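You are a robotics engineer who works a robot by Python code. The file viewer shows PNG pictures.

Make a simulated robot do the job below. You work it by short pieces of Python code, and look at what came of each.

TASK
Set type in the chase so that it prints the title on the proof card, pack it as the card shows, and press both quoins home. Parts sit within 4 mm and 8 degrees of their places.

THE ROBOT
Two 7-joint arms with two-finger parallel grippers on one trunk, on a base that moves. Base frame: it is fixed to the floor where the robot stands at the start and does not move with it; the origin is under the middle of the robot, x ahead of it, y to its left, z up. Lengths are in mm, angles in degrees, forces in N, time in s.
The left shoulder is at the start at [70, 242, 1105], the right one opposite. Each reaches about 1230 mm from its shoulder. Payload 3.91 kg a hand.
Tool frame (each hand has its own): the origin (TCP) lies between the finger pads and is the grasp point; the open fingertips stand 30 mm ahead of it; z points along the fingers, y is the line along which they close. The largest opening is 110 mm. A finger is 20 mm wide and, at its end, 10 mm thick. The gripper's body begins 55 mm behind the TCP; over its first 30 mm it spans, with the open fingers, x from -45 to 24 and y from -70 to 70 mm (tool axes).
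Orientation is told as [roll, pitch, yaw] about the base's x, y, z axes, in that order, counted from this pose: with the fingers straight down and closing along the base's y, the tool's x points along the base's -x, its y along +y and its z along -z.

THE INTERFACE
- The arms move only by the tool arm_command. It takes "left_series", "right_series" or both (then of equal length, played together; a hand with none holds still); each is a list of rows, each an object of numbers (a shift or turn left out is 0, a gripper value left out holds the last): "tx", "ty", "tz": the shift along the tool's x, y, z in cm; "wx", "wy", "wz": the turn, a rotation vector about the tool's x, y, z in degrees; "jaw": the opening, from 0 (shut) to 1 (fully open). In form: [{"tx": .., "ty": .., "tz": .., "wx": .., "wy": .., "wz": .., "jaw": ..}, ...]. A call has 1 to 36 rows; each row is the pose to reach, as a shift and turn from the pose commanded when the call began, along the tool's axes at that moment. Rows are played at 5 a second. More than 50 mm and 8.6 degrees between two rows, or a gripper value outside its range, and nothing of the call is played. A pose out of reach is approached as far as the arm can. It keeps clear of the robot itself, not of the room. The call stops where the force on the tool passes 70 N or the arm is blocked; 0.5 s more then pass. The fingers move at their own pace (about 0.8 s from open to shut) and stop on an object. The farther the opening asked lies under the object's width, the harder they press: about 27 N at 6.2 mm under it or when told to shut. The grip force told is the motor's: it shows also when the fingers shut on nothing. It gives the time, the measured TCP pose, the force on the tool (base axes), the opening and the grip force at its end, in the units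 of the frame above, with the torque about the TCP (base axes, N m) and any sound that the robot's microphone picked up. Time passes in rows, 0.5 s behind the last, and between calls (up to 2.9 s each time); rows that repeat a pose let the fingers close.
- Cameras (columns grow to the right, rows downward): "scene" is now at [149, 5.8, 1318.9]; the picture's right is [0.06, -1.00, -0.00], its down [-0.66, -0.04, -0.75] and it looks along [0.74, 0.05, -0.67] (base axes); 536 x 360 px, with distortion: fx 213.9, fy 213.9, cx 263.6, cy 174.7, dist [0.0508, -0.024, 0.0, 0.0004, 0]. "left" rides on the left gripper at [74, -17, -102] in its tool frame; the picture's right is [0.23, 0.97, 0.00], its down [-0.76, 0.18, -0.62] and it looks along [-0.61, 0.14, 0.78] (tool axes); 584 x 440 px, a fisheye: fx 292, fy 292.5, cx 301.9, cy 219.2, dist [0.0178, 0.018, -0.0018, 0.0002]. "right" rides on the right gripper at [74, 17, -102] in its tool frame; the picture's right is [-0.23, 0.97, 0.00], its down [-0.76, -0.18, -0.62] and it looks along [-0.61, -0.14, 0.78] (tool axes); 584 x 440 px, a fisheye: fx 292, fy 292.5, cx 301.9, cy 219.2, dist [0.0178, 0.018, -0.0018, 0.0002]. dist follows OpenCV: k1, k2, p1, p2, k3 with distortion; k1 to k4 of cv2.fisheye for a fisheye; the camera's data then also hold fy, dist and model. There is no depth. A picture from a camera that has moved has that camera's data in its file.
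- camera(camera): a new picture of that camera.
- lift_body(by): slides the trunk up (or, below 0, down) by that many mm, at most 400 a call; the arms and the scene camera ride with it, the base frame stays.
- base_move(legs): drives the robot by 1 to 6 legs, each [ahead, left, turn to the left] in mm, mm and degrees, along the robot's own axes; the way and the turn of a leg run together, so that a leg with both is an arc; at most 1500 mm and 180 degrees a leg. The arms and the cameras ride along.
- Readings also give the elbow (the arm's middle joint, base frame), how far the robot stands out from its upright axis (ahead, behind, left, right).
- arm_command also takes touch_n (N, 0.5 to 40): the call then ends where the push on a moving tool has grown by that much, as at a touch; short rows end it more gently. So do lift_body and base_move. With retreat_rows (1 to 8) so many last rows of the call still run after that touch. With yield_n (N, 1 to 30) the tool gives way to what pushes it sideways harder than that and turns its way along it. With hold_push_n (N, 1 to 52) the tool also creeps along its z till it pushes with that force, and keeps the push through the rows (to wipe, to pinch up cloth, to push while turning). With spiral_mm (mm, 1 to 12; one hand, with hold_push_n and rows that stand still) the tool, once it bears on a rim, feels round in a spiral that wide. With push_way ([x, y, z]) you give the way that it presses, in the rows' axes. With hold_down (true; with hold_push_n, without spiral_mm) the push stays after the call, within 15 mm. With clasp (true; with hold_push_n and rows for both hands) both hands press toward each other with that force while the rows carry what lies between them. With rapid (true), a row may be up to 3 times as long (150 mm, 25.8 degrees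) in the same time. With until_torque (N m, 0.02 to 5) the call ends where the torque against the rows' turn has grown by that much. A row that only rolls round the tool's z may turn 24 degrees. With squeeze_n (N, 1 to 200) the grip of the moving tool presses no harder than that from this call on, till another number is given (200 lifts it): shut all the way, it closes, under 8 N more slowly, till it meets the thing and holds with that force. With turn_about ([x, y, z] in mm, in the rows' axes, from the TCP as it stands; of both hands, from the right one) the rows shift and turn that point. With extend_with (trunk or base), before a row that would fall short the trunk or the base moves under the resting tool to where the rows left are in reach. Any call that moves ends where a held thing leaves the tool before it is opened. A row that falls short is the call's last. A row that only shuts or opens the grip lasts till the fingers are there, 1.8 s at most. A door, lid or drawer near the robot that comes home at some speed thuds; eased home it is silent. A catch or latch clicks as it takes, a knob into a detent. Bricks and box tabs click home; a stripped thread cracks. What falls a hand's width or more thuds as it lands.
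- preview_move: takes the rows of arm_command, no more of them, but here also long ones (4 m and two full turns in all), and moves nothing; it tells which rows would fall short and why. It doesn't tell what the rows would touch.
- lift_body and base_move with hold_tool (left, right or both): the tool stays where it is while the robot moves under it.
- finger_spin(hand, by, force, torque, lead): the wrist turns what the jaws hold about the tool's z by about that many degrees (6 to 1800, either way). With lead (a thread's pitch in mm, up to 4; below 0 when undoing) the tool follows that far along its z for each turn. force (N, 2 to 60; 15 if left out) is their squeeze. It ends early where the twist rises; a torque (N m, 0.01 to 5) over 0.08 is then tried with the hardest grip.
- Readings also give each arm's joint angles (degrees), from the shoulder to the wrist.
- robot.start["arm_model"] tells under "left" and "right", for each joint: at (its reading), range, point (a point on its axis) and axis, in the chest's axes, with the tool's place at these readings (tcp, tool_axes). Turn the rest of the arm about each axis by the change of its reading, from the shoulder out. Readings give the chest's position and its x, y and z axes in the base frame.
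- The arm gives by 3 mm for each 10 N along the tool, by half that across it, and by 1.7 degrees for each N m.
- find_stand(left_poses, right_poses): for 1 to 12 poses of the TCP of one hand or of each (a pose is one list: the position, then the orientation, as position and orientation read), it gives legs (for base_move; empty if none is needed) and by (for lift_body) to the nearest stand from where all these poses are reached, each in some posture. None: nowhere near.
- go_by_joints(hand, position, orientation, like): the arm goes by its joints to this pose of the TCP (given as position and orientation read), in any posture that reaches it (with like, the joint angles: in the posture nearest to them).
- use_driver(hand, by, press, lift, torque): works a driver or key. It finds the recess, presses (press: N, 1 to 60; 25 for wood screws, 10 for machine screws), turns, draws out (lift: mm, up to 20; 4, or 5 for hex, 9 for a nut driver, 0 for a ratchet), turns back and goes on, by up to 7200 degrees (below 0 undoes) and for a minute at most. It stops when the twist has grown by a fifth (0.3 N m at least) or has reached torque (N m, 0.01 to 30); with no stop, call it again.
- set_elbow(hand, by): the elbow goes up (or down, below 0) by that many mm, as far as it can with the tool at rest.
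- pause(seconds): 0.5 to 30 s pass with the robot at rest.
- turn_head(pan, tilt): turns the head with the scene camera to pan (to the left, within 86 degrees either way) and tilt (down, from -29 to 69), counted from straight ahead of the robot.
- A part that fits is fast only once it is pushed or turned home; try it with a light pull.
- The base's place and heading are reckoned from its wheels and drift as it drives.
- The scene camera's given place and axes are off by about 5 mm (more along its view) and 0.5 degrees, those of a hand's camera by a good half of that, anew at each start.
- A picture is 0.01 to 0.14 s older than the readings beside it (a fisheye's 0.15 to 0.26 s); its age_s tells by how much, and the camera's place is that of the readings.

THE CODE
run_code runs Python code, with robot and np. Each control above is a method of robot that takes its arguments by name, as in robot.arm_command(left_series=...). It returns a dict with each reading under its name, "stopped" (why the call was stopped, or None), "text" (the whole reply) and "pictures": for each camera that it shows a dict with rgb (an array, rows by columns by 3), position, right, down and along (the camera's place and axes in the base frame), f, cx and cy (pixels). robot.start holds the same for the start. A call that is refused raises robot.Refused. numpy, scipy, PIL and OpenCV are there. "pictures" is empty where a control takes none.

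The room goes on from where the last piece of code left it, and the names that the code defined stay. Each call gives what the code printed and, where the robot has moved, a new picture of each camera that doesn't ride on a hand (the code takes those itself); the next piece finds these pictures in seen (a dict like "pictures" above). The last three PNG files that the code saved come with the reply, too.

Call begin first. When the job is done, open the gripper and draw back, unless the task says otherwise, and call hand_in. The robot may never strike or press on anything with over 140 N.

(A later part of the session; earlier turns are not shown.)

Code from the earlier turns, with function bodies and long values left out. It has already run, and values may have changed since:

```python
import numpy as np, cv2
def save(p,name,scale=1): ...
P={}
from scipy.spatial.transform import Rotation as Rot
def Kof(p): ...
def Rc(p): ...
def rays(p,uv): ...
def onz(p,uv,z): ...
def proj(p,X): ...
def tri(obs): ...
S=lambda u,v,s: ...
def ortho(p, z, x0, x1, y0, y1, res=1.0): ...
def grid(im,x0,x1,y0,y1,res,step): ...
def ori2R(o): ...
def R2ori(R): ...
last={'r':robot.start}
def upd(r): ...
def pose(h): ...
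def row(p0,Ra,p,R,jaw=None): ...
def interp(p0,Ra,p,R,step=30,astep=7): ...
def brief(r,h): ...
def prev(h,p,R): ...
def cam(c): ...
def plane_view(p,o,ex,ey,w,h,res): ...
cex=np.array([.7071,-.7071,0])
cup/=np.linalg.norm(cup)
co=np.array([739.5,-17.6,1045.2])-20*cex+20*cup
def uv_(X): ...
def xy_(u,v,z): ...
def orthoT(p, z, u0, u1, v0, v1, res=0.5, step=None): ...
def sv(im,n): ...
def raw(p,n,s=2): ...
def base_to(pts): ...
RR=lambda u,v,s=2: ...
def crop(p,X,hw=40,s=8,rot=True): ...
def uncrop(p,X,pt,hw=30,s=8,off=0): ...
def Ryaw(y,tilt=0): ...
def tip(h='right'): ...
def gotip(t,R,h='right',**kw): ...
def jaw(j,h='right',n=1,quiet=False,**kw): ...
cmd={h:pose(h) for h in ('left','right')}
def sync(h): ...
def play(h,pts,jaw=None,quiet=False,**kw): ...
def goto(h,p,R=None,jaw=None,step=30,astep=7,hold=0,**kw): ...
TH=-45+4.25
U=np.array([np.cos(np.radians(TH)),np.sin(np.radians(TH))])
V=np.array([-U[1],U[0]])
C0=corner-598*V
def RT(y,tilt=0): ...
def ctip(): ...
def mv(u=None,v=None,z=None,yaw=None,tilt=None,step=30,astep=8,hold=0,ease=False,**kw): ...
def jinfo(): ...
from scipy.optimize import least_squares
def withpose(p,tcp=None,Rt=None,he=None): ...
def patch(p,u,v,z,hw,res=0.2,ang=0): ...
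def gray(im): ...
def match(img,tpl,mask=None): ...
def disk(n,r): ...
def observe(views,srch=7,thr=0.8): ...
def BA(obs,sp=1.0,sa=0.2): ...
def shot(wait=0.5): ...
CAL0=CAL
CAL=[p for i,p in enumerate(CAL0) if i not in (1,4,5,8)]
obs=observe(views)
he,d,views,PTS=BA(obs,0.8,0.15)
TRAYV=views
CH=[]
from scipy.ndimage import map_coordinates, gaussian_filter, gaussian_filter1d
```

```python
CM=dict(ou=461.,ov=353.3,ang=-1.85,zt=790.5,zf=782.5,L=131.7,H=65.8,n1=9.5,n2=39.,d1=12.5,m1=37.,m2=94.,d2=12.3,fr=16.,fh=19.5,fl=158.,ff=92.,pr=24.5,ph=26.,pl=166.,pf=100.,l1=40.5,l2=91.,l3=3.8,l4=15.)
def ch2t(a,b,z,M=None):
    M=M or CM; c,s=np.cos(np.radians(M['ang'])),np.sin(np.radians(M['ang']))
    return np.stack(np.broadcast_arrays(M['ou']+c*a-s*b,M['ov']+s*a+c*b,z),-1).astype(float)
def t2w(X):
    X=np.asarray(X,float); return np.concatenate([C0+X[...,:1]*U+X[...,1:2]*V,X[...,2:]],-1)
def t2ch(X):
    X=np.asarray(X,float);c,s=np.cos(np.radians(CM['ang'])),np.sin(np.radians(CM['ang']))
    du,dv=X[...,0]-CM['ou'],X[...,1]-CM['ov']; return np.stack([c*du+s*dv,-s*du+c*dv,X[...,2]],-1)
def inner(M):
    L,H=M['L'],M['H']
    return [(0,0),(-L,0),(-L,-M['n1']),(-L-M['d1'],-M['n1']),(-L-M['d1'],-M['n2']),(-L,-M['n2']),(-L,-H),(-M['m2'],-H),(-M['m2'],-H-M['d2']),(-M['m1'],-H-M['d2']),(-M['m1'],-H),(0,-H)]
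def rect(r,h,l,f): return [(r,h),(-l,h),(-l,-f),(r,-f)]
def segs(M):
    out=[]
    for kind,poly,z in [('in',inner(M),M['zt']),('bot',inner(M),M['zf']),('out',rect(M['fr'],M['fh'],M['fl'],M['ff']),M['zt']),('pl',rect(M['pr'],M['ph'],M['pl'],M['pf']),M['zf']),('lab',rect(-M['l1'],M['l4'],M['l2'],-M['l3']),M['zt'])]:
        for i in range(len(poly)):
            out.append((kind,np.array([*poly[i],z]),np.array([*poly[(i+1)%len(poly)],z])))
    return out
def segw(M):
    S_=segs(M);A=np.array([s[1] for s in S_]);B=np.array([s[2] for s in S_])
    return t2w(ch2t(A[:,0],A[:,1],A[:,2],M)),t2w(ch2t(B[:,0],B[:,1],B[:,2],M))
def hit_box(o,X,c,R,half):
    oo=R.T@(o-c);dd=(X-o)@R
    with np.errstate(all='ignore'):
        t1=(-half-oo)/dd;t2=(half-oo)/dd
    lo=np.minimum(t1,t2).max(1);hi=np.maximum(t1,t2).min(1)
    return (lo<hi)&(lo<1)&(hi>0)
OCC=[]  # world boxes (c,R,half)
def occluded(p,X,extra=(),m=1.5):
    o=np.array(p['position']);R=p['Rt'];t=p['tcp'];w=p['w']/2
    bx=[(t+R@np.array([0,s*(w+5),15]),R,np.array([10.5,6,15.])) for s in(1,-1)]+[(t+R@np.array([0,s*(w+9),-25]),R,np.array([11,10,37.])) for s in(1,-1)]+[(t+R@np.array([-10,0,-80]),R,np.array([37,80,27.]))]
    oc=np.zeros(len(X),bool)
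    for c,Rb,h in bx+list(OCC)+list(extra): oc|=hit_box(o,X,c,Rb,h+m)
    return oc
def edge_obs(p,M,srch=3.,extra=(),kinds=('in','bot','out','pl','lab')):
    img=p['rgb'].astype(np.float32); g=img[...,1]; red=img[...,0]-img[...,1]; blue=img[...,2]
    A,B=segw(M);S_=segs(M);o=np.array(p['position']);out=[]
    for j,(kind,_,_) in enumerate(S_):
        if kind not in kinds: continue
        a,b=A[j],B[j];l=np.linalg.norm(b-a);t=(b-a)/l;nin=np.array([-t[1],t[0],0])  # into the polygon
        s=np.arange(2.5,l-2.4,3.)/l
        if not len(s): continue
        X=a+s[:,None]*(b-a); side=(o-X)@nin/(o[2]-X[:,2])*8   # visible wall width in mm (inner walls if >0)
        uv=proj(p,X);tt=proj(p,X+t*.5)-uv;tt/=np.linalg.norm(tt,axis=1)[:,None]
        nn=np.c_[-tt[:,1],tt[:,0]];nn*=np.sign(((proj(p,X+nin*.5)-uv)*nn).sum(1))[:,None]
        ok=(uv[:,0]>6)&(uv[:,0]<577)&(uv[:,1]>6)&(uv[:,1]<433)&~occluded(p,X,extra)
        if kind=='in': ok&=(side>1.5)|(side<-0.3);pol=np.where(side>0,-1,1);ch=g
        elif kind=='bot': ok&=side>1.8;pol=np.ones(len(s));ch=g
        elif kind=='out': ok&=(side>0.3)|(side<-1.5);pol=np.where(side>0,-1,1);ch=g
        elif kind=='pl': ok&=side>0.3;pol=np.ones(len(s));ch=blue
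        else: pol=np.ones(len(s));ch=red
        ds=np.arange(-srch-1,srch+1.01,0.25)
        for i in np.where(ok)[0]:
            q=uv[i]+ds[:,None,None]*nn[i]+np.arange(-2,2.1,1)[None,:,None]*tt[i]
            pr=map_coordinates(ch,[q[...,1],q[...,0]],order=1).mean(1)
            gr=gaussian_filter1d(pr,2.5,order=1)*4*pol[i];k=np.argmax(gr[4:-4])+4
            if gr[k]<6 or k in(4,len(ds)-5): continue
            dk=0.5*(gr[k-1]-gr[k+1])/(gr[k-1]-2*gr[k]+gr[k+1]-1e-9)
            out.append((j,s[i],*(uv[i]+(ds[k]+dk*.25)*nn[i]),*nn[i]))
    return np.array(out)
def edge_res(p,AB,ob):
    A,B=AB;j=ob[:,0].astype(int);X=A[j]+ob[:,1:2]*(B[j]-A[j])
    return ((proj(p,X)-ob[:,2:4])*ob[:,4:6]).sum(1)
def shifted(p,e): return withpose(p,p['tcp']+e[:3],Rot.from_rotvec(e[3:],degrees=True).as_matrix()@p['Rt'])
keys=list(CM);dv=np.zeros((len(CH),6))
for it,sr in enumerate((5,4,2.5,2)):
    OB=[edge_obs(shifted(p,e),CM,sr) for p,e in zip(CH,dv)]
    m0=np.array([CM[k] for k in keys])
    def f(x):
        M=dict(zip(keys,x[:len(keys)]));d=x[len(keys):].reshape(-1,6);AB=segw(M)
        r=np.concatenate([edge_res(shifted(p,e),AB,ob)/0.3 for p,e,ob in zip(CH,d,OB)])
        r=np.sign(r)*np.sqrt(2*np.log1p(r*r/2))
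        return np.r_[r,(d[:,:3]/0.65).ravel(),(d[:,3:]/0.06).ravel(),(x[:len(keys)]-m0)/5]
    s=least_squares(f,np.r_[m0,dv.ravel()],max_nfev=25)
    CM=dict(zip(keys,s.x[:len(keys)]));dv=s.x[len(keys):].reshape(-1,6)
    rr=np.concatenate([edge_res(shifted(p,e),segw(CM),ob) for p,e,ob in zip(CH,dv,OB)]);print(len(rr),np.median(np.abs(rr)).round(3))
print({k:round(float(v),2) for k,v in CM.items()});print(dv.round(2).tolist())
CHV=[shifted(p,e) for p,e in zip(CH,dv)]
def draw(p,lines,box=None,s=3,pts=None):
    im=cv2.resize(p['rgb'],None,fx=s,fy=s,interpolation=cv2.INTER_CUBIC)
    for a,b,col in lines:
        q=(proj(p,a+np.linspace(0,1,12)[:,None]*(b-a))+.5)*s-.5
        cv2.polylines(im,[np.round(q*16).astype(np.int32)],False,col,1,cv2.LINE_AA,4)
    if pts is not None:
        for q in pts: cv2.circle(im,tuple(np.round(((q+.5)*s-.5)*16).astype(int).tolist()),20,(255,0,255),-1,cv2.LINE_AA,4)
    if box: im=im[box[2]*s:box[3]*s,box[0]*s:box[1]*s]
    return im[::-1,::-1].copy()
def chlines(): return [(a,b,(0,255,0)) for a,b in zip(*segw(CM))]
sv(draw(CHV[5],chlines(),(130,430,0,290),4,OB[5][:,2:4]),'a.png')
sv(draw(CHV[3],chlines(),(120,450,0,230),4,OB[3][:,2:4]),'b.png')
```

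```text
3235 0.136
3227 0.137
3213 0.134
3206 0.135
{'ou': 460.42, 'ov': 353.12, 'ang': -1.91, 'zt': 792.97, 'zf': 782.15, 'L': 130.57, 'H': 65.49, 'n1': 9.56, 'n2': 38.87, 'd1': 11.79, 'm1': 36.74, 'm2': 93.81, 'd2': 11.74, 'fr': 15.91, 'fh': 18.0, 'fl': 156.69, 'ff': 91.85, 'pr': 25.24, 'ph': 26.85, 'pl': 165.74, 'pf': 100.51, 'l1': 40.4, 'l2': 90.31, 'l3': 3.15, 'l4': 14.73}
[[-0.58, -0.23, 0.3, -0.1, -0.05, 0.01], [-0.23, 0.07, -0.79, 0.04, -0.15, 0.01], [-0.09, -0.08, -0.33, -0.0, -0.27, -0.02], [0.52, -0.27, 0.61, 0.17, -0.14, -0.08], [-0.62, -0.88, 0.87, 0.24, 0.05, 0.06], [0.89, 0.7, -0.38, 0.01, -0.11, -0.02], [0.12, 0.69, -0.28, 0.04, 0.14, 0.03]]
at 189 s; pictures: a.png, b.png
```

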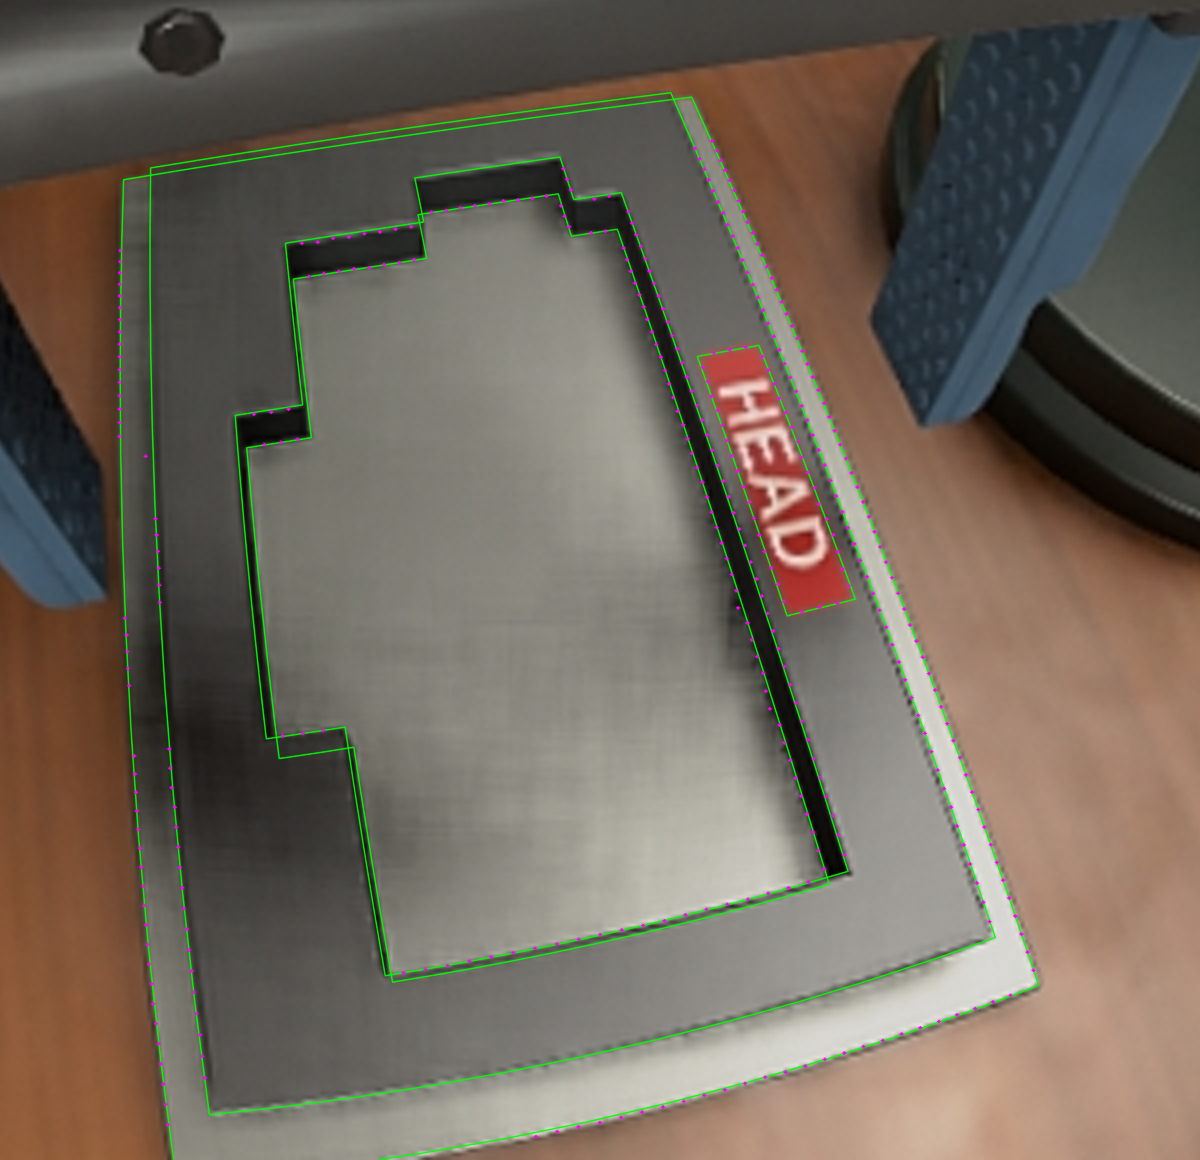

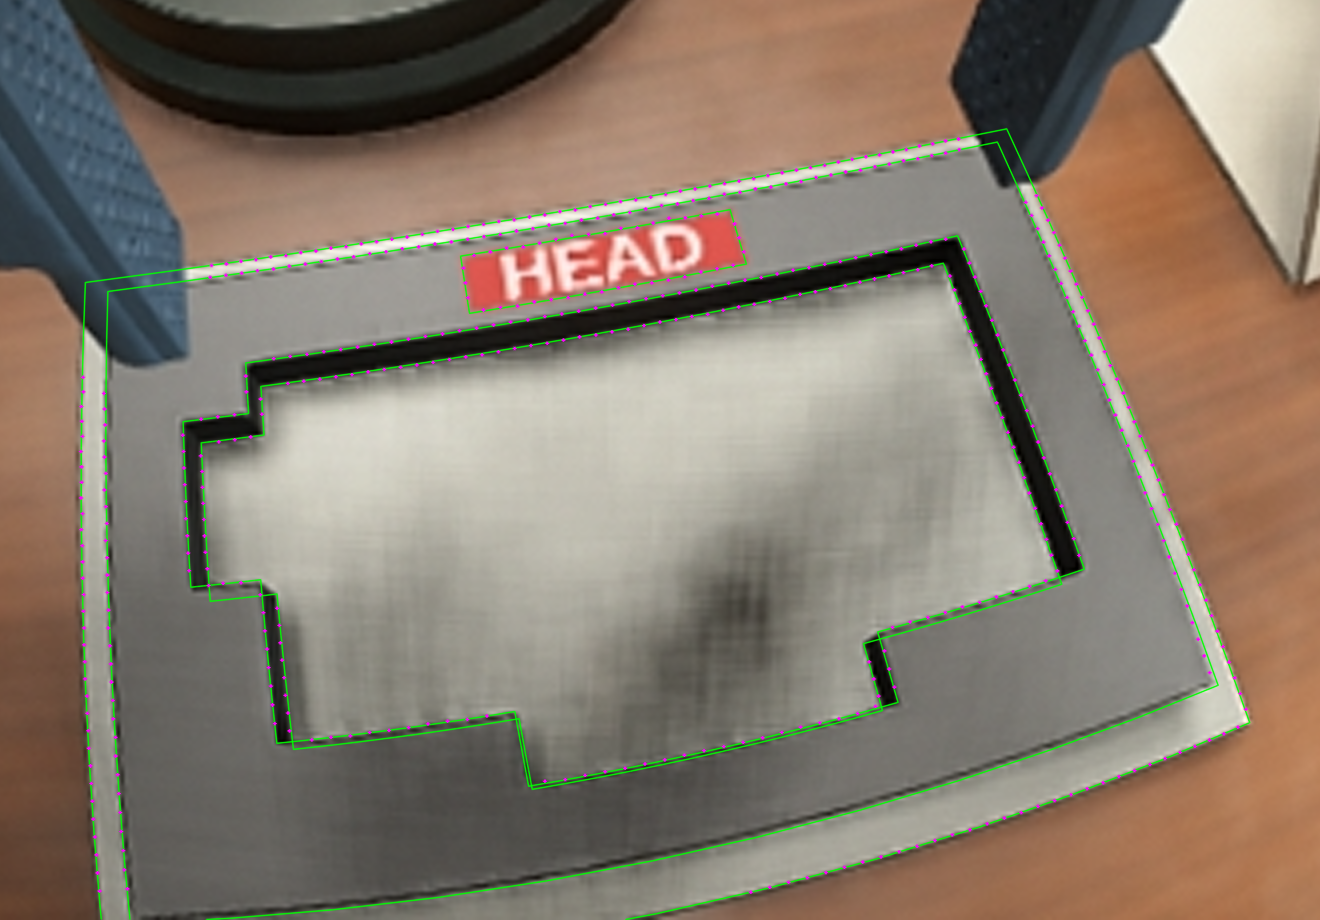

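```python
def visible(p,X):
    W=t2w(np.array(X,float)).reshape(-1,3);uv=proj(p,W)
    return bool(((uv[:,0]>3)&(uv[:,0]<580)&(uv[:,1]>3)&(uv[:,1]<436)).all() and not occluded(p,W).any())
def stack(u,v,z,hw=16,res=0.15,ang=0,vs=None,maxd=260):
    vs=vs or TRAYV
    L=[patch(p,u,v,z,hw,res,ang).astype(np.float32) for p in vs if visible(p,[(u+a,v+b,z) for a in(-11,11) for b in(-11,11)]) and np.linalg.norm(p['position']-xy_(u,v,z))<maxd]
    return np.array(L)
def label(im,t): 
    im=np.ascontiguousarray(np.clip(im,0,255).astype(np.uint8));cv2.putText(im,t,(2,12),0,0.45,(0,255,255),1);return im
rows=[]
for k in ('O','N','sp1','sp2'):
    u,v={'sp1':(85,414),'sp2':(143,341)}.get(k) or PTS[k][:2]
    rows.append(np.hstack([label(stack(u,v,z).mean(0),'%s %g'%(k,z)) for z in ((800,802,803,804,805,806) if len(k)==1 else (796,798,800,802,804,806))]))
sv(np.vstack(rows),'a.png')
print({k:v.round(1).tolist() for k,v in PTS.items()})
```

```text
{'A1': [99.3, 507.6, 804.3], 'S1': [132.0, 512.7, 804.4], 'R1': [171.5, 515.7, 804.4], 'S2': [216.3, 520.9, 804.4], 'R2': [204.1, 492.6, 804.5], 'A2': [91.2, 471.2, 804.4], 'M': [134.8, 476.2, 804.4], 'E': [166.4, 462.2, 804.4], 'C': [215.3, 456.1, 804.4], 'B': [98.3, 442.7, 804.4], 'H': [135.9, 443.8, 804.4], 'G': [135.8, 410.3, 804.3], 'O': [173.6, 421.5, 804.4], 'D': [217.2, 423.5, 804.5], 'T': [102.1, 383.7, 804.3], 'F': [136.8, 377.5, 804.3], 'P': [174.5, 378.7, 804.3], 'U': [212.4, 378.7, 804.5], 'N': [177.4, 340.0, 804.3], 'A3': [225.8, 351.9, 804.5]}
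at 189 s; pictures: a.png
```

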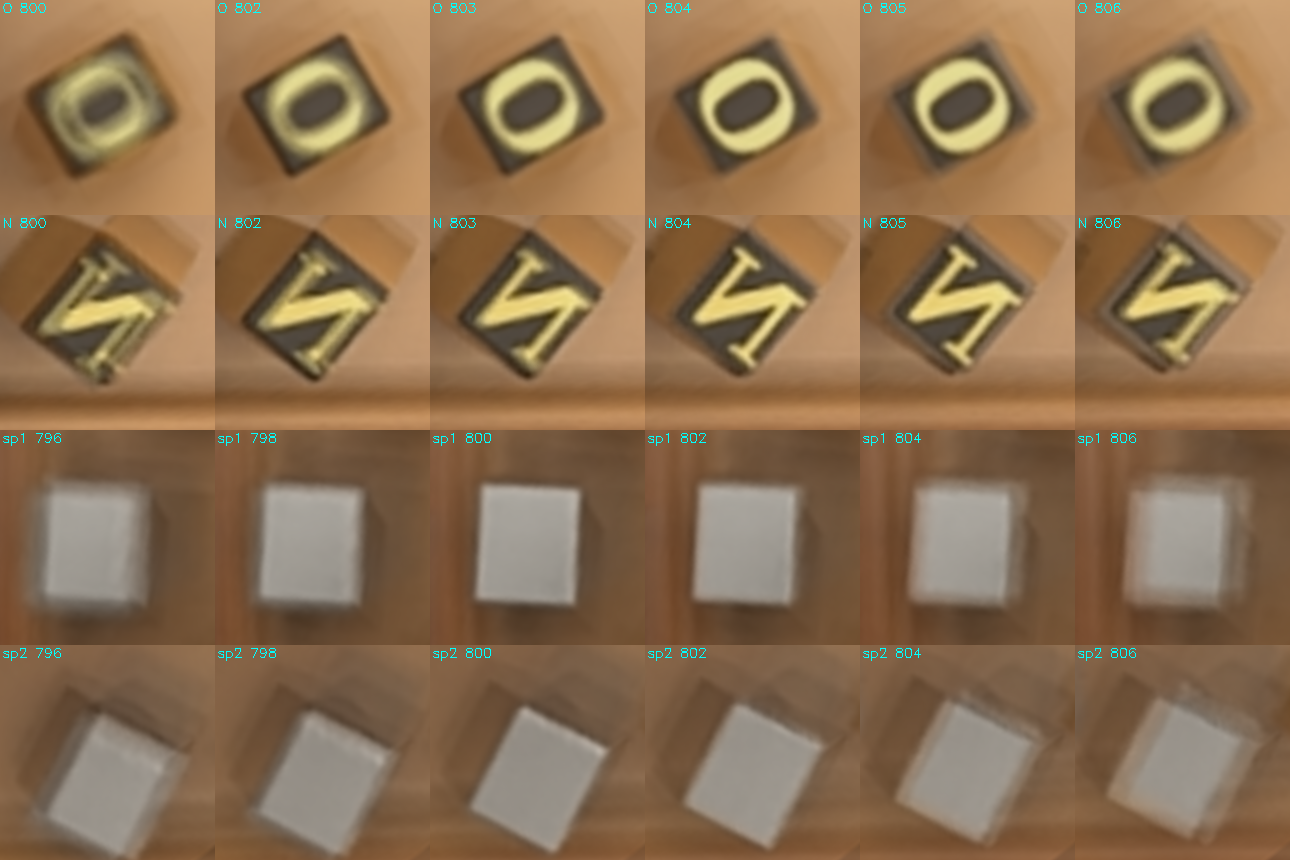

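```python
HD={'A1':100,'S1':168,'R1':-78,'S2':-5,'R2':55,'A2':0,'M':0,'E':58,'C':5,'B':0,'H':0,'G':185,'O':28,'D':-95,'T':168,'F':180,'P':180,'U':180,'N':55,'A3':15,'sp1':88,'sp2':63,'sp3':115}
W0={'S':11.5,'E':13,'C':13.5,'T':14,'M':19,'F':12.5,'P':13,'B':14}
def fit_rect(im,res,x0,pol,fixl=None):
    g=gaussian_filter(im,1.0);n=(im.shape[0]-1)/2
    def samp(x,y): return map_coordinates(g,[n-y/res,n+x/res],order=1)
    cx,cy,an,w,l=x0
    for sr in (2.5,1.5,0.8):
        c,s=np.cos(np.radians(an)),np.sin(np.radians(an));eh=np.array([c,s]);er=np.array([s,-c]);ob=[]
        for j,(nn,tt,d,e) in enumerate([(eh,er,l/2,w/2),(-eh,er,l/2,w/2),(er,eh,w/2,l/2),(-er,eh,w/2,l/2)]):
            for t in np.linspace(-e+1.2,e-1.2,14):
                ds=np.arange(-sr,sr,0.05);q=np.array([cx,cy])+(d+ds[:,None])*nn+t*tt
                gr=gaussian_filter1d(samp(q[:,0],q[:,1]),3,order=1)*pol;k=np.argmax(gr)
                if 0<k<len(ds)-1: ob.append((j,*q[k]))
        ob=np.array(ob);j=ob[:,0].astype(int)
        def f(x):
            c,s=np.cos(np.radians(x[2])),np.sin(np.radians(x[2]));N=np.array([[c,s],[-c,-s],[s,-c],[-s,c]]);D=np.array([x[4],x[4],x[3],x[3]])/2
            return ((ob[:,1:]-x[:2])*N[j]).sum(1)-D[j]
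        cx,cy,an,w,l=least_squares(f,[cx,cy,an,w,l],loss='cauchy',f_scale=0.1).x
    return cx,cy,an,w,l
PC={};tiles=[]
for k in HD:
    sp=k.startswith('sp');z=800.4 if sp else 802.4
    u,v={'sp1':(84.7,414),'sp2':(143.2,337),'sp3':(107,352)}.get(k) or PTS[k][:2]
    St=stack(u,v,z,17,0.1);m=St.mean(0)
    im=m[...,2] if sp else m[...,0]-m[...,1]*0.9
    cx,cy,an,w,l=fit_rect(im,0.1,(0,0,HD[k],15 if sp else W0.get(k[0],15),18),-1 if sp else 1)
    PC[k]=dict(u=u+cx,v=v+cy,an=an,w=w,l=l,z=z)
    print(k,len(St),{a:round(float(b),2) for a,b in PC[k].items()})
    t=label(stack(u+cx,v+cy,z if sp else 804.4,12,0.12,an-90).mean(0),k)
    cv2.rectangle(t,(int(round(100-w/2/.12)),int(round(100-l/2/.12))),(int(round(100+w/2/.12)),int(round(100+l/2/.12))),(0,255,0),1);tiles.append(t)
tiles.append(tiles[-1]*0)
sv(np.vstack([np.hstack(tiles[i:i+6]) for i in range(0,24,6)]),'a.png')
```

```text
A1 6 {'u': 98.26, 'v': 508.39, 'an': 102.41, 'w': 14.81, 'l': 17.97, 'z': 802.4}
S1 6 {'u': 131.15, 'v': 513.55, 'an': 157.86, 'w': 11.02, 'l': 17.98, 'z': 802.4}
R1 7 {'u': 171.3, 'v': 516.93, 'an': -77.13, 'w': 14.91, 'l': 18.03, 'z': 802.4}
S2 3 {'u': 215.11, 'v': 522.49, 'an': -12.85, 'w': 11.15, 'l': 17.95, 'z': 802.4}
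R2 8 {'u': 203.42, 'v': 493.21, 'an': 53.2, 'w': 17.85, 'l': 14.97, 'z': 802.4}
A2 11 {'u': 90.03, 'v': 472.06, 'an': -0.5, 'w': 14.98, 'l': 17.94, 'z': 802.4}
M 13 {'u': 134.77, 'v': 477.51, 'an': -1.29, 'w': 19.06, 'l': 17.9, 'z': 802.4}
E 13 {'u': 165.5, 'v': 464.04, 'an': 61.56, 'w': 13.02, 'l': 17.98, 'z': 802.4}
C 11 {'u': 214.25, 'v': 457.86, 'an': 8.79, 'w': 13.09, 'l': 17.89, 'z': 802.4}
B 12 {'u': 97.07, 'v': 444.31, 'an': -6.32, 'w': 14.17, 'l': 17.9, 'z': 802.4}
H 13 {'u': 135.02, 'v': 444.62, 'an': 1.85, 'w': 16.18, 'l': 17.89, 'z': 802.4}
G 13 {'u': 135.28, 'v': 411.72, 'an': 186.44, 'w': 15.12, 'l': 17.87, 'z': 802.4}
O 13 {'u': 172.7, 'v': 421.7, 'an': 30.24, 'w': 15.0, 'l': 17.85, 'z': 802.4}
D 12 {'u': 215.62, 'v': 424.99, 'an': -98.72, 'w': 14.01, 'l': 17.88, 'z': 802.4}
T 12 {'u': 101.1, 'v': 383.82, 'an': 164.06, 'w': 13.91, 'l': 17.95, 'z': 802.4}
F 11 {'u': 135.61, 'v': 378.84, 'an': 175.36, 'w': 12.03, 'l': 17.96, 'z': 802.4}
P 12 {'u': 173.53, 'v': 379.15, 'an': 177.49, 'w': 12.93, 'l': 17.86, 'z': 802.4}
U 8 {'u': 211.41, 'v': 379.49, 'an': 181.22, 'w': 14.96, 'l': 17.9, 'z': 802.4}
N 4 {'u': 176.35, 'v': 342.42, 'an': 50.17, 'w': 15.0, 'l': 17.91, 'z': 802.4}
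A3 5 {'u': 225.53, 'v': 352.04, 'an': 15.11, 'w': 14.94, 'l': 17.97, 'z': 802.4}
sp1 11 {'u': 83.65, 'v': 412.94, 'an': 87.14, 'w': 14.71, 'l': 17.33, 'z': 800.4}
sp2 6 {'u': 143.12, 'v': 337.12, 'an': 62.61, 'w': 14.59, 'l': 17.41, 'z': 800.4}
sp3 4 {'u': 106.03, 'v': 350.38, 'an': 113.58, 'w': 14.61, 'l': 17.34, 'z': 800.4}
at 189 s; pictures: a.png
```

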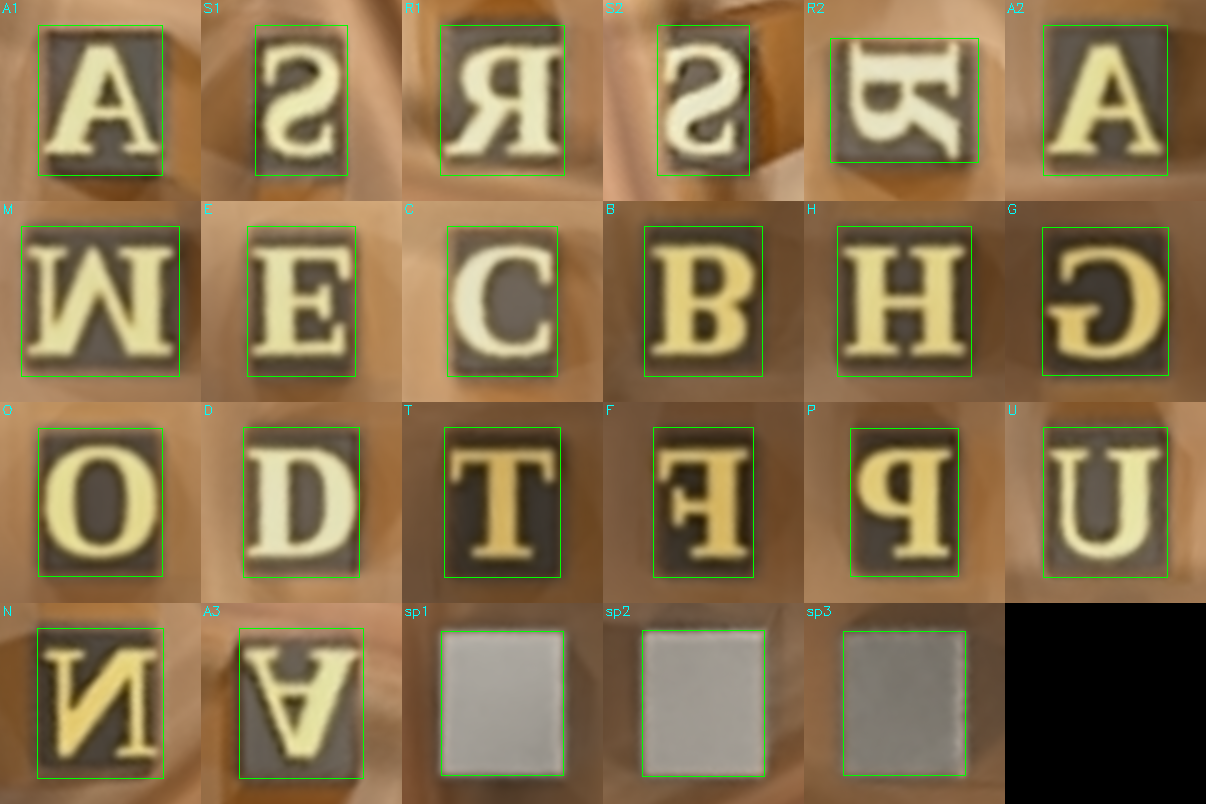

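```python
for k in ('E','C','D','B','A3'): PC[k]['an']+=180
PC['R2']['an']+=90
for k in PC:
    PC[k]['w']=float(round(PC[k]['w'])) if k!='R2' else 15.; PC[k]['l']=18.
cardv=plane_view(P['card2'],co,cex,-cup,200,150,0.1)
sv(cardv[650:1400,400:1950],'b.png')
tl=[]
for k in ('S1','S2','O'):
    q=PC[k];m=stack(q['u'],q['v'],804.4,10,0.05,q['an']-90,maxd=300).mean(0)[:,::-1]
    tl.append(np.vstack([label(m,k+' flipped'),label(m[::-1,::-1],'turned')]))
sv(np.hstack(tl),'a.png')
import subprocess;print(subprocess.run('fc-list | head -30',shell=True,capture_output=True,text=True).stdout)
```

```text
at 189 s; pictures: b.png, a.png
```

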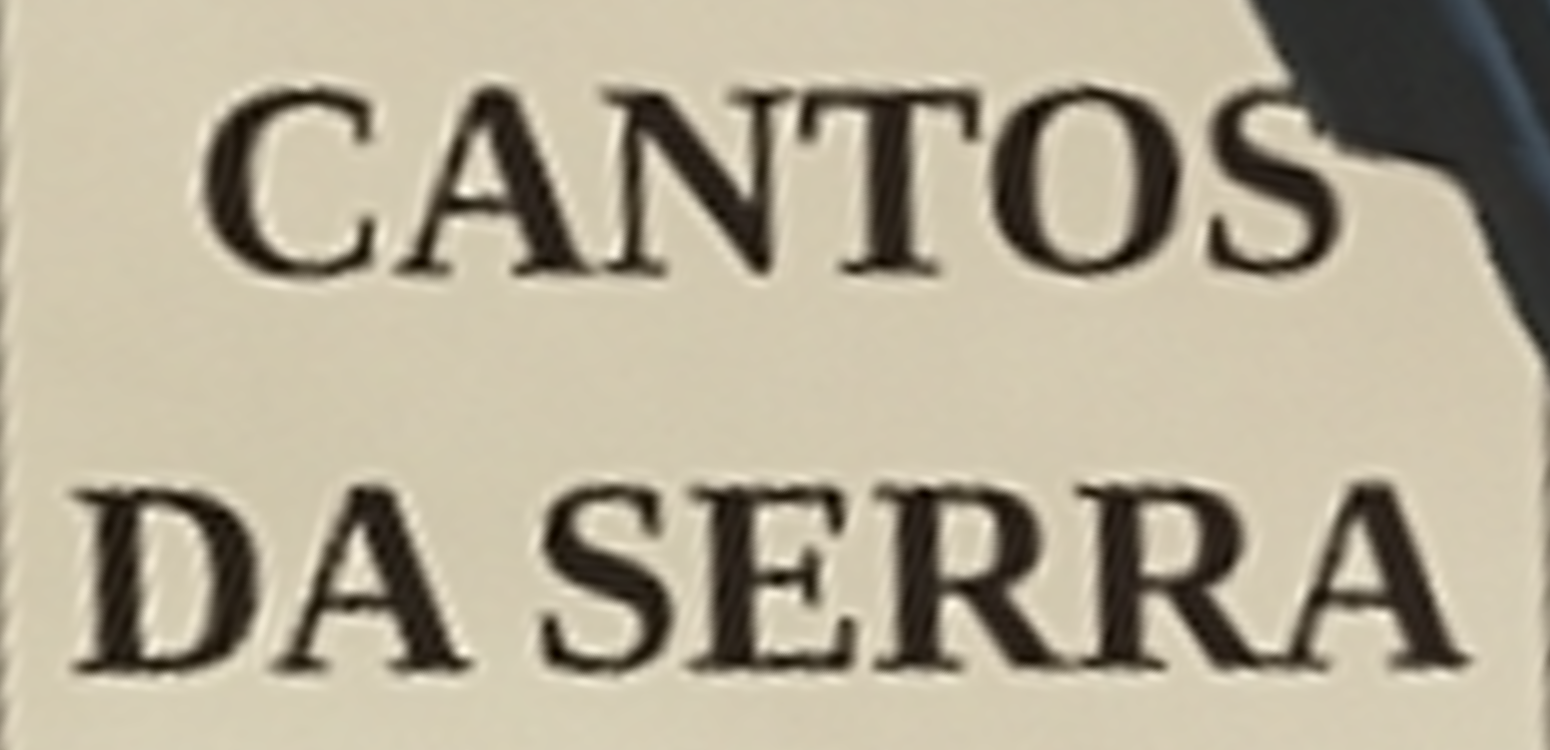

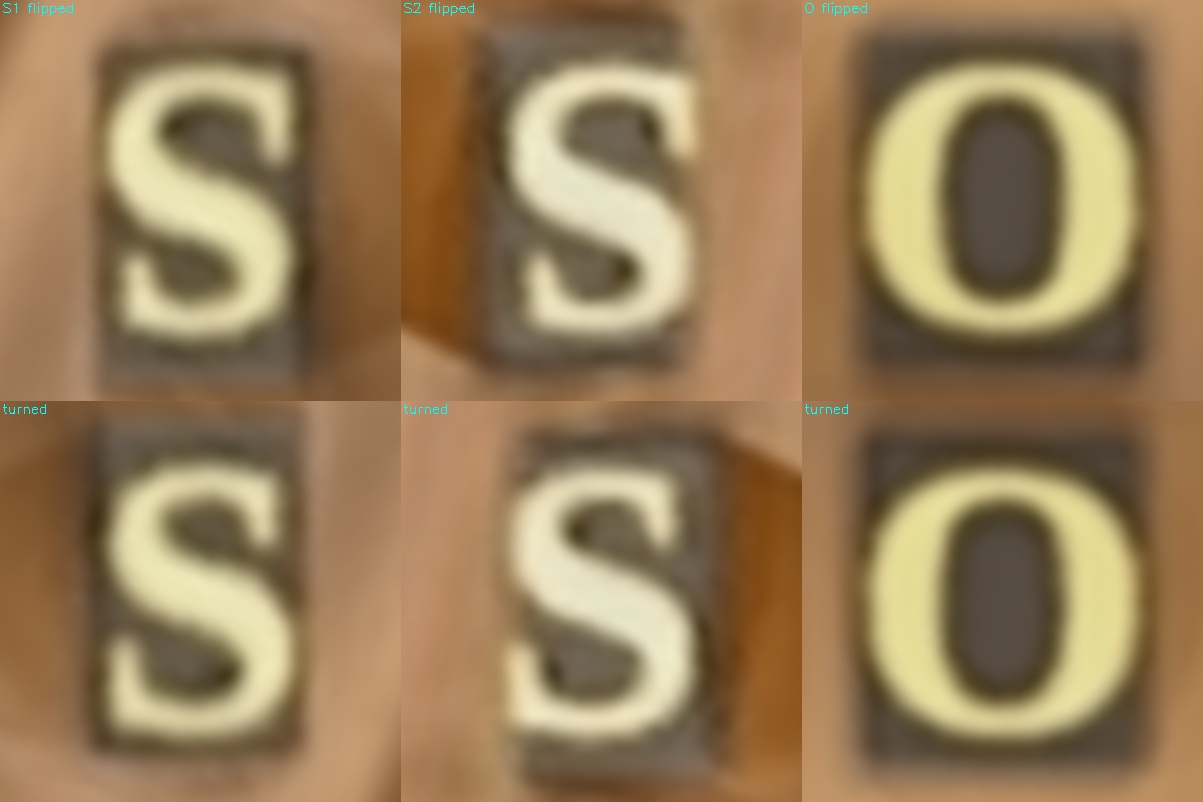

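```python
for k in ('S1','S2'): PC[k]['an']+=180
SV=[]
mv(z=900,quiet=True)
for (u,v,z,y) in [(480,290,880,150),(250,300,900,150),(130,260,850,150),(90,180,830,200),(90,100,850,240),(90,100,850,300),(100,200,840,300),(100,200,840,90),(60,400,850,120),(40,450,850,180),(40,450,850,250)]:
    t=mv(u,v,z,y,preview=True)
    if 'short' in t: print(y,t);continue
    mv(u,v,z,y,hold=1,quiet=True)
    SV.append(withpose(shot()))
def sweep(u,v,zs,vs,hw,ang=0,res=0.25):
    return np.hstack([label(stack(u,v,z,hw,res,ang,vs,330).mean(0),'%g n=%d'%(z,len(stack(u,v,z,2,1,ang,vs,330)))) for z in zs])
zs=(788,790,792,794,796,798)
sv(np.vstack([sweep(80,170,zs,SV,25),sweep(130,262,zs,SV,25),sweep(55,38,zs,SV,25),sweep(25,410,zs,SV+TRAYV,25),sweep(570,262,zs,SV+CHV,25)]),'a.png')
raw(SV[3],'b.png');raw(SV[7],'c.png')
```

```text
90 right hand would fall short: row 24, 25, 26, 27 (row 24: joint 7 at its end (1 is at the shoulder); short by 1.0 mm and 163.0 degrees; another posture of the arm reaches the last pose; with extend_with the robot looks for a place from which the rows are in reach)
at 218 s; pictures: scene, a.png, b.png, c.png
```

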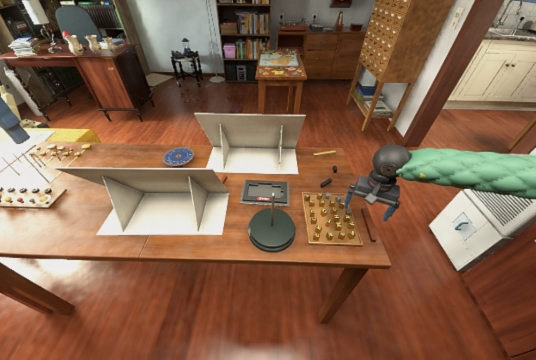

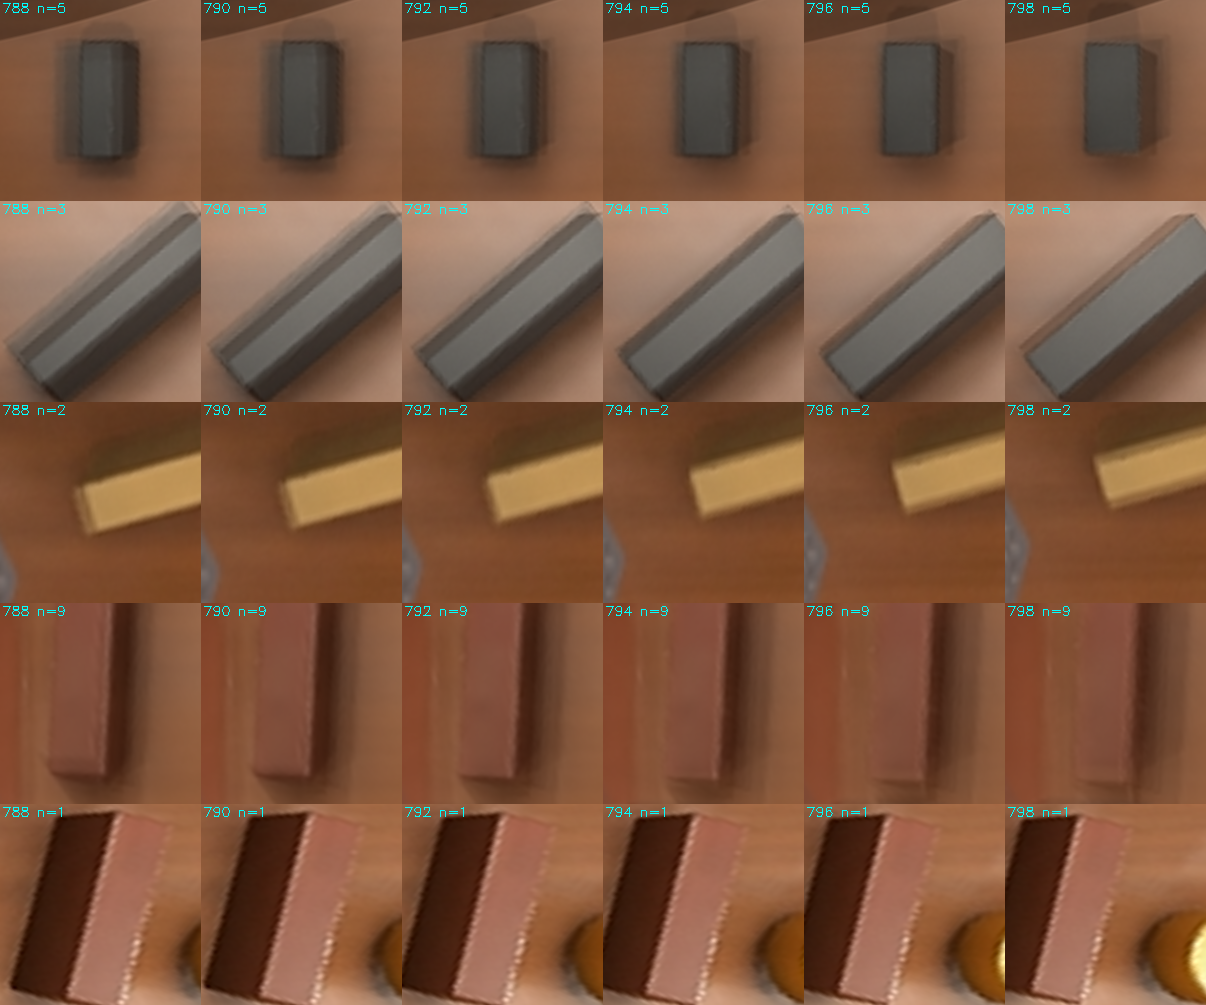

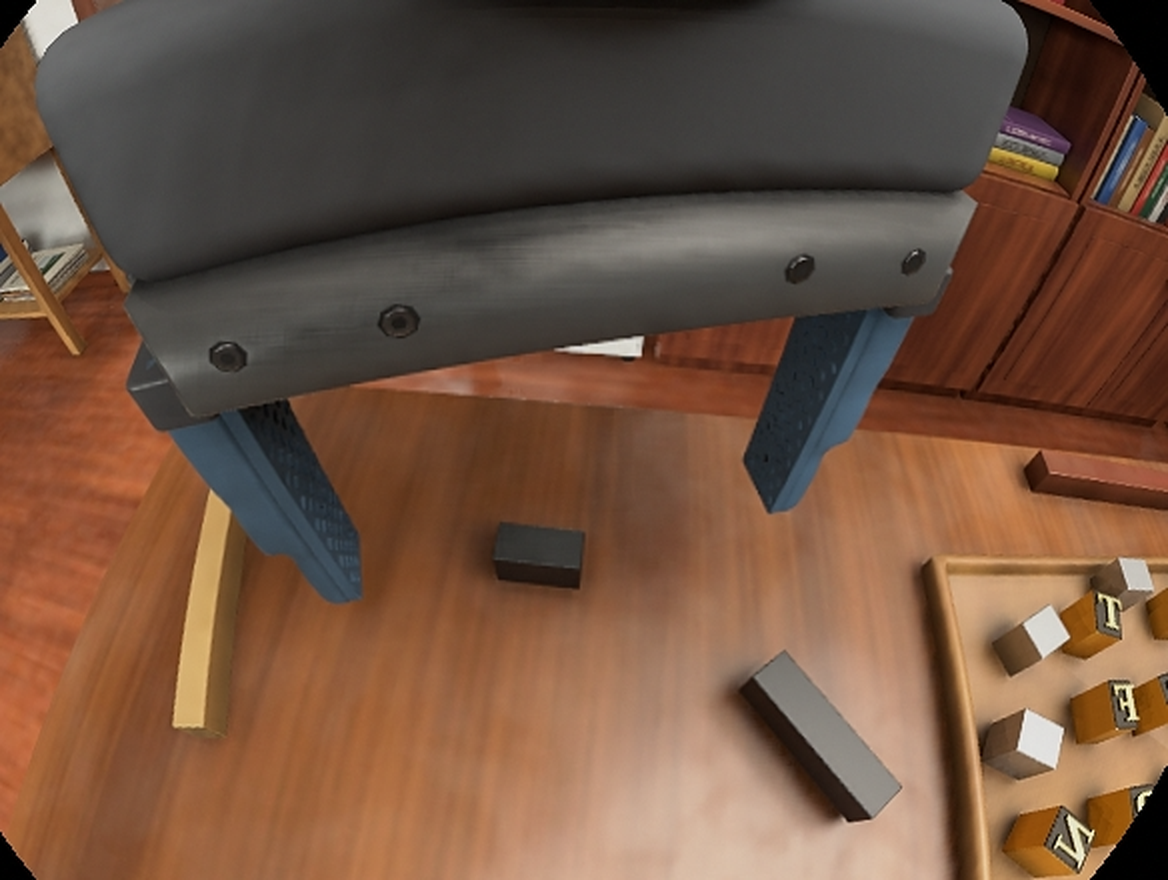

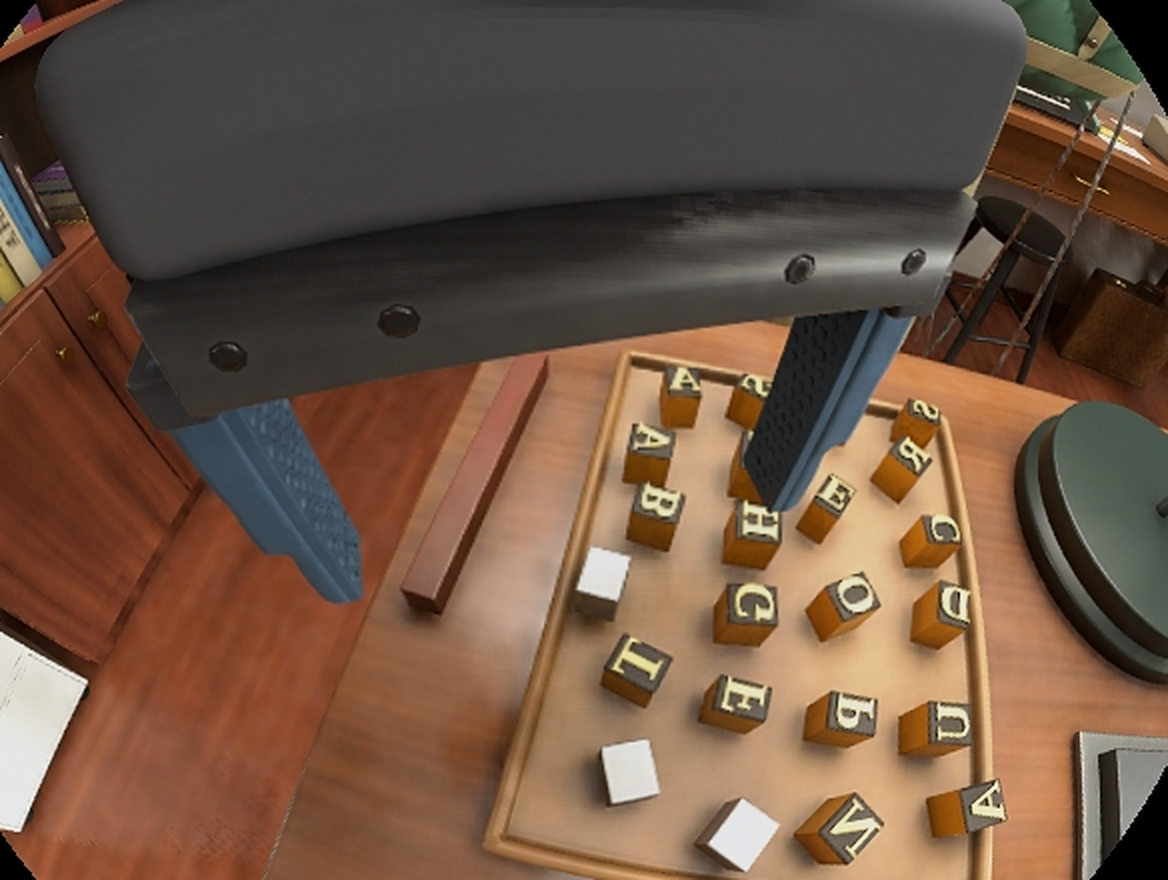

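```python
def Rzt(an): return Rot.from_euler('z',an+TH,degrees=True).as_matrix()
CORN=np.array([[1,1,1],[-1,1,1],[-1,-1,1],[1,-1,1],[1,1,-1],[-1,1,-1],[-1,-1,-1],[1,-1,-1]],float)
EDG=[(0,1),(1,2),(2,3),(3,0),(0,4),(1,5),(2,6),(3,7),(4,5),(5,6),(6,7),(7,4)]
def box_AB(c,R,half):
    X=c+(CORN*half)@R.T; return X[[e[0] for e in EDG]],X[[e[1] for e in EDG]]
def box_of(q,z0=None):
    z0=q.get('z0',782.4) if z0 is None else z0
    return xy_(q['u'],q['v'],(q['z']+z0)/2),Rzt(q['an']),np.array([q['l'],q['w'],q['z']-z0])/2
def box_obs(p,box,srch=2.5,extra=(),ds_=2.,edges=range(12),thr=5,m=0.7):
    c,R,half=box;A,B=box_AB(*box);img=p['rgb'].astype(np.float32);o=np.array(p['position']);ol=R.T@(o-c);out=[]
    for j in edges:
        mid=(CORN[EDG[j][0]]+CORN[EDG[j][1]])/2; ax=np.nonzero(mid)[0]
        vis=[(ol[k]*mid[k]-half[k])/np.linalg.norm(ol) for k in ax]
        if max(vis)<0.1 or 0<min(vis)<0.1: continue
        a,b=A[j],B[j];l=np.linalg.norm(b-a);t=(b-a)/l;s=np.arange(1.5,l-1.4,ds_)/l
        X=a+s[:,None]*(b-a);uv=proj(p,X);tt=proj(p,X+t*.5)-uv;sc=np.linalg.norm(tt,axis=1);tt/=sc[:,None];nn=np.c_[-tt[:,1],tt[:,0]]
        ok=(uv[:,0]>6)&(uv[:,0]<577)&(uv[:,1]>6)&(uv[:,1]<433)&~occluded(p,X,extra,m)&(sc>0.2)
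        ds=np.arange(-srch-1,srch+1.01,0.25)
        for i in np.where(ok)[0]:
            q=uv[i]+ds[:,None,None]*nn[i]+np.arange(-1.5,1.6,1)[None,:,None]*tt[i]
            gr=np.sqrt(sum(gaussian_filter1d(map_coordinates(img[...,ch],[q[...,1],q[...,0]],order=1).mean(1),2.5,order=1)**2 for ch in range(3)))*4
            k=np.argmax(gr[4:-4])+4
            if gr[k]<thr or k in(4,len(ds)-5): continue
            dk=0.5*(gr[k-1]-gr[k+1])/(gr[k-1]-2*gr[k]+gr[k+1]-1e-9)
            out.append((j,s[i],*(uv[i]+(ds[k]+dk*.25)*nn[i]),*nn[i]))
    return np.array(out).reshape(-1,6)
def rob(r): return np.sign(r)*np.sqrt(2*np.log1p(r*r/2))
def fit_box(q,vs,free=('u','v','an','l','w','z'),srs=(6,4,2.5,2),shift=True,extra=(),edges=range(12)):
    q=dict(q);dv=np.zeros((len(vs),3))
    for sr in srs:
        sh=lambda p,e:withpose(p,p['tcp']+e)
        OB=[box_obs(sh(p,e),box_of(q),sr,extra,edges=edges) for p,e in zip(vs,dv)];x0=np.array([q[k] for k in free])
        def f(x):
            qq=dict(q);qq.update(zip(free,x));AB=box_AB(*box_of(qq));d=x[len(free):].reshape(-1,3)
            return np.concatenate([rob(edge_res(sh(p,e),AB,ob)/0.4) for p,e,ob in zip(vs,d,OB) if len(ob)]+[d.ravel()/(0.65 if shift else 0.05),(x[:len(free)]-x0)/5])
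        s=least_squares(f,np.r_[x0,dv.ravel()],max_nfev=30);q.update(zip(free,map(float,s.x)));dv=s.x[len(free):].reshape(-1,3)
    q['n']=sum(len(o) for o in OB)
    return q,[withpose(p,p['tcp']+e) for p,e in zip(vs,dv)]
def boxlines(box,col=(0,255,0)): return [(a,b,col) for a,b in zip(*box_AB(*box))]
def around(p,X,hw,lines=(),s=4,pts=None):
    c=proj(p,X)[0];x=int(np.clip(c[0],hw,584-hw));y=int(np.clip(c[1],hw,440-hw))
    return draw(p,lines,(x-hw,x+hw,y-hw,y+hw),s,pts)
def fmt(q): return {a:round(float(b),2) for a,b in q.items()}
sv(np.hstack([orthoT(SV[4],793,20,180,0,100,0.25,10),orthoT(SV[0],798,530,630,210,310,0.25,10)]),'b.png')
sv(orthoT(SV[8],794,-10,90,380,540,0.25,10),'c.png')
for k,q,vs in [('q_s',dict(u=81.5,v=170.5,an=90,l=28,w=13.5,z=798,z0=780.3),[SV[i] for i in (2,3,6)]),('q_l',dict(u=132.5,v=264,an=41,l=56,w=13.5,z=798,z0=780.3),[SV[i] for i in (1,2,3)])]:
    PC[k],v2=fit_box(q,vs);print(k,fmt(PC[k]))
    if k=='q_s': tl=[]
    tl.append(np.hstack([around(p,box_of(PC[k])[0],50,boxlines(box_of(PC[k]))) for p in v2]))
sv(np.vstack(tl),'a.png')
```

```text
q_s {'u': 80.7, 'v': 170.66, 'an': 89.76, 'l': 28.17, 'w': 13.61, 'z': 795.81, 'z0': 780.3, 'n': 180.0}
q_l {'u': 129.69, 'v': 266.96, 'an': 40.29, 'l': 61.32, 'w': 14.79, 'z': 780.34, 'z0': 780.3, 'n': 238.0}
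at 218 s; pictures: b.png, c.png, a.png
```

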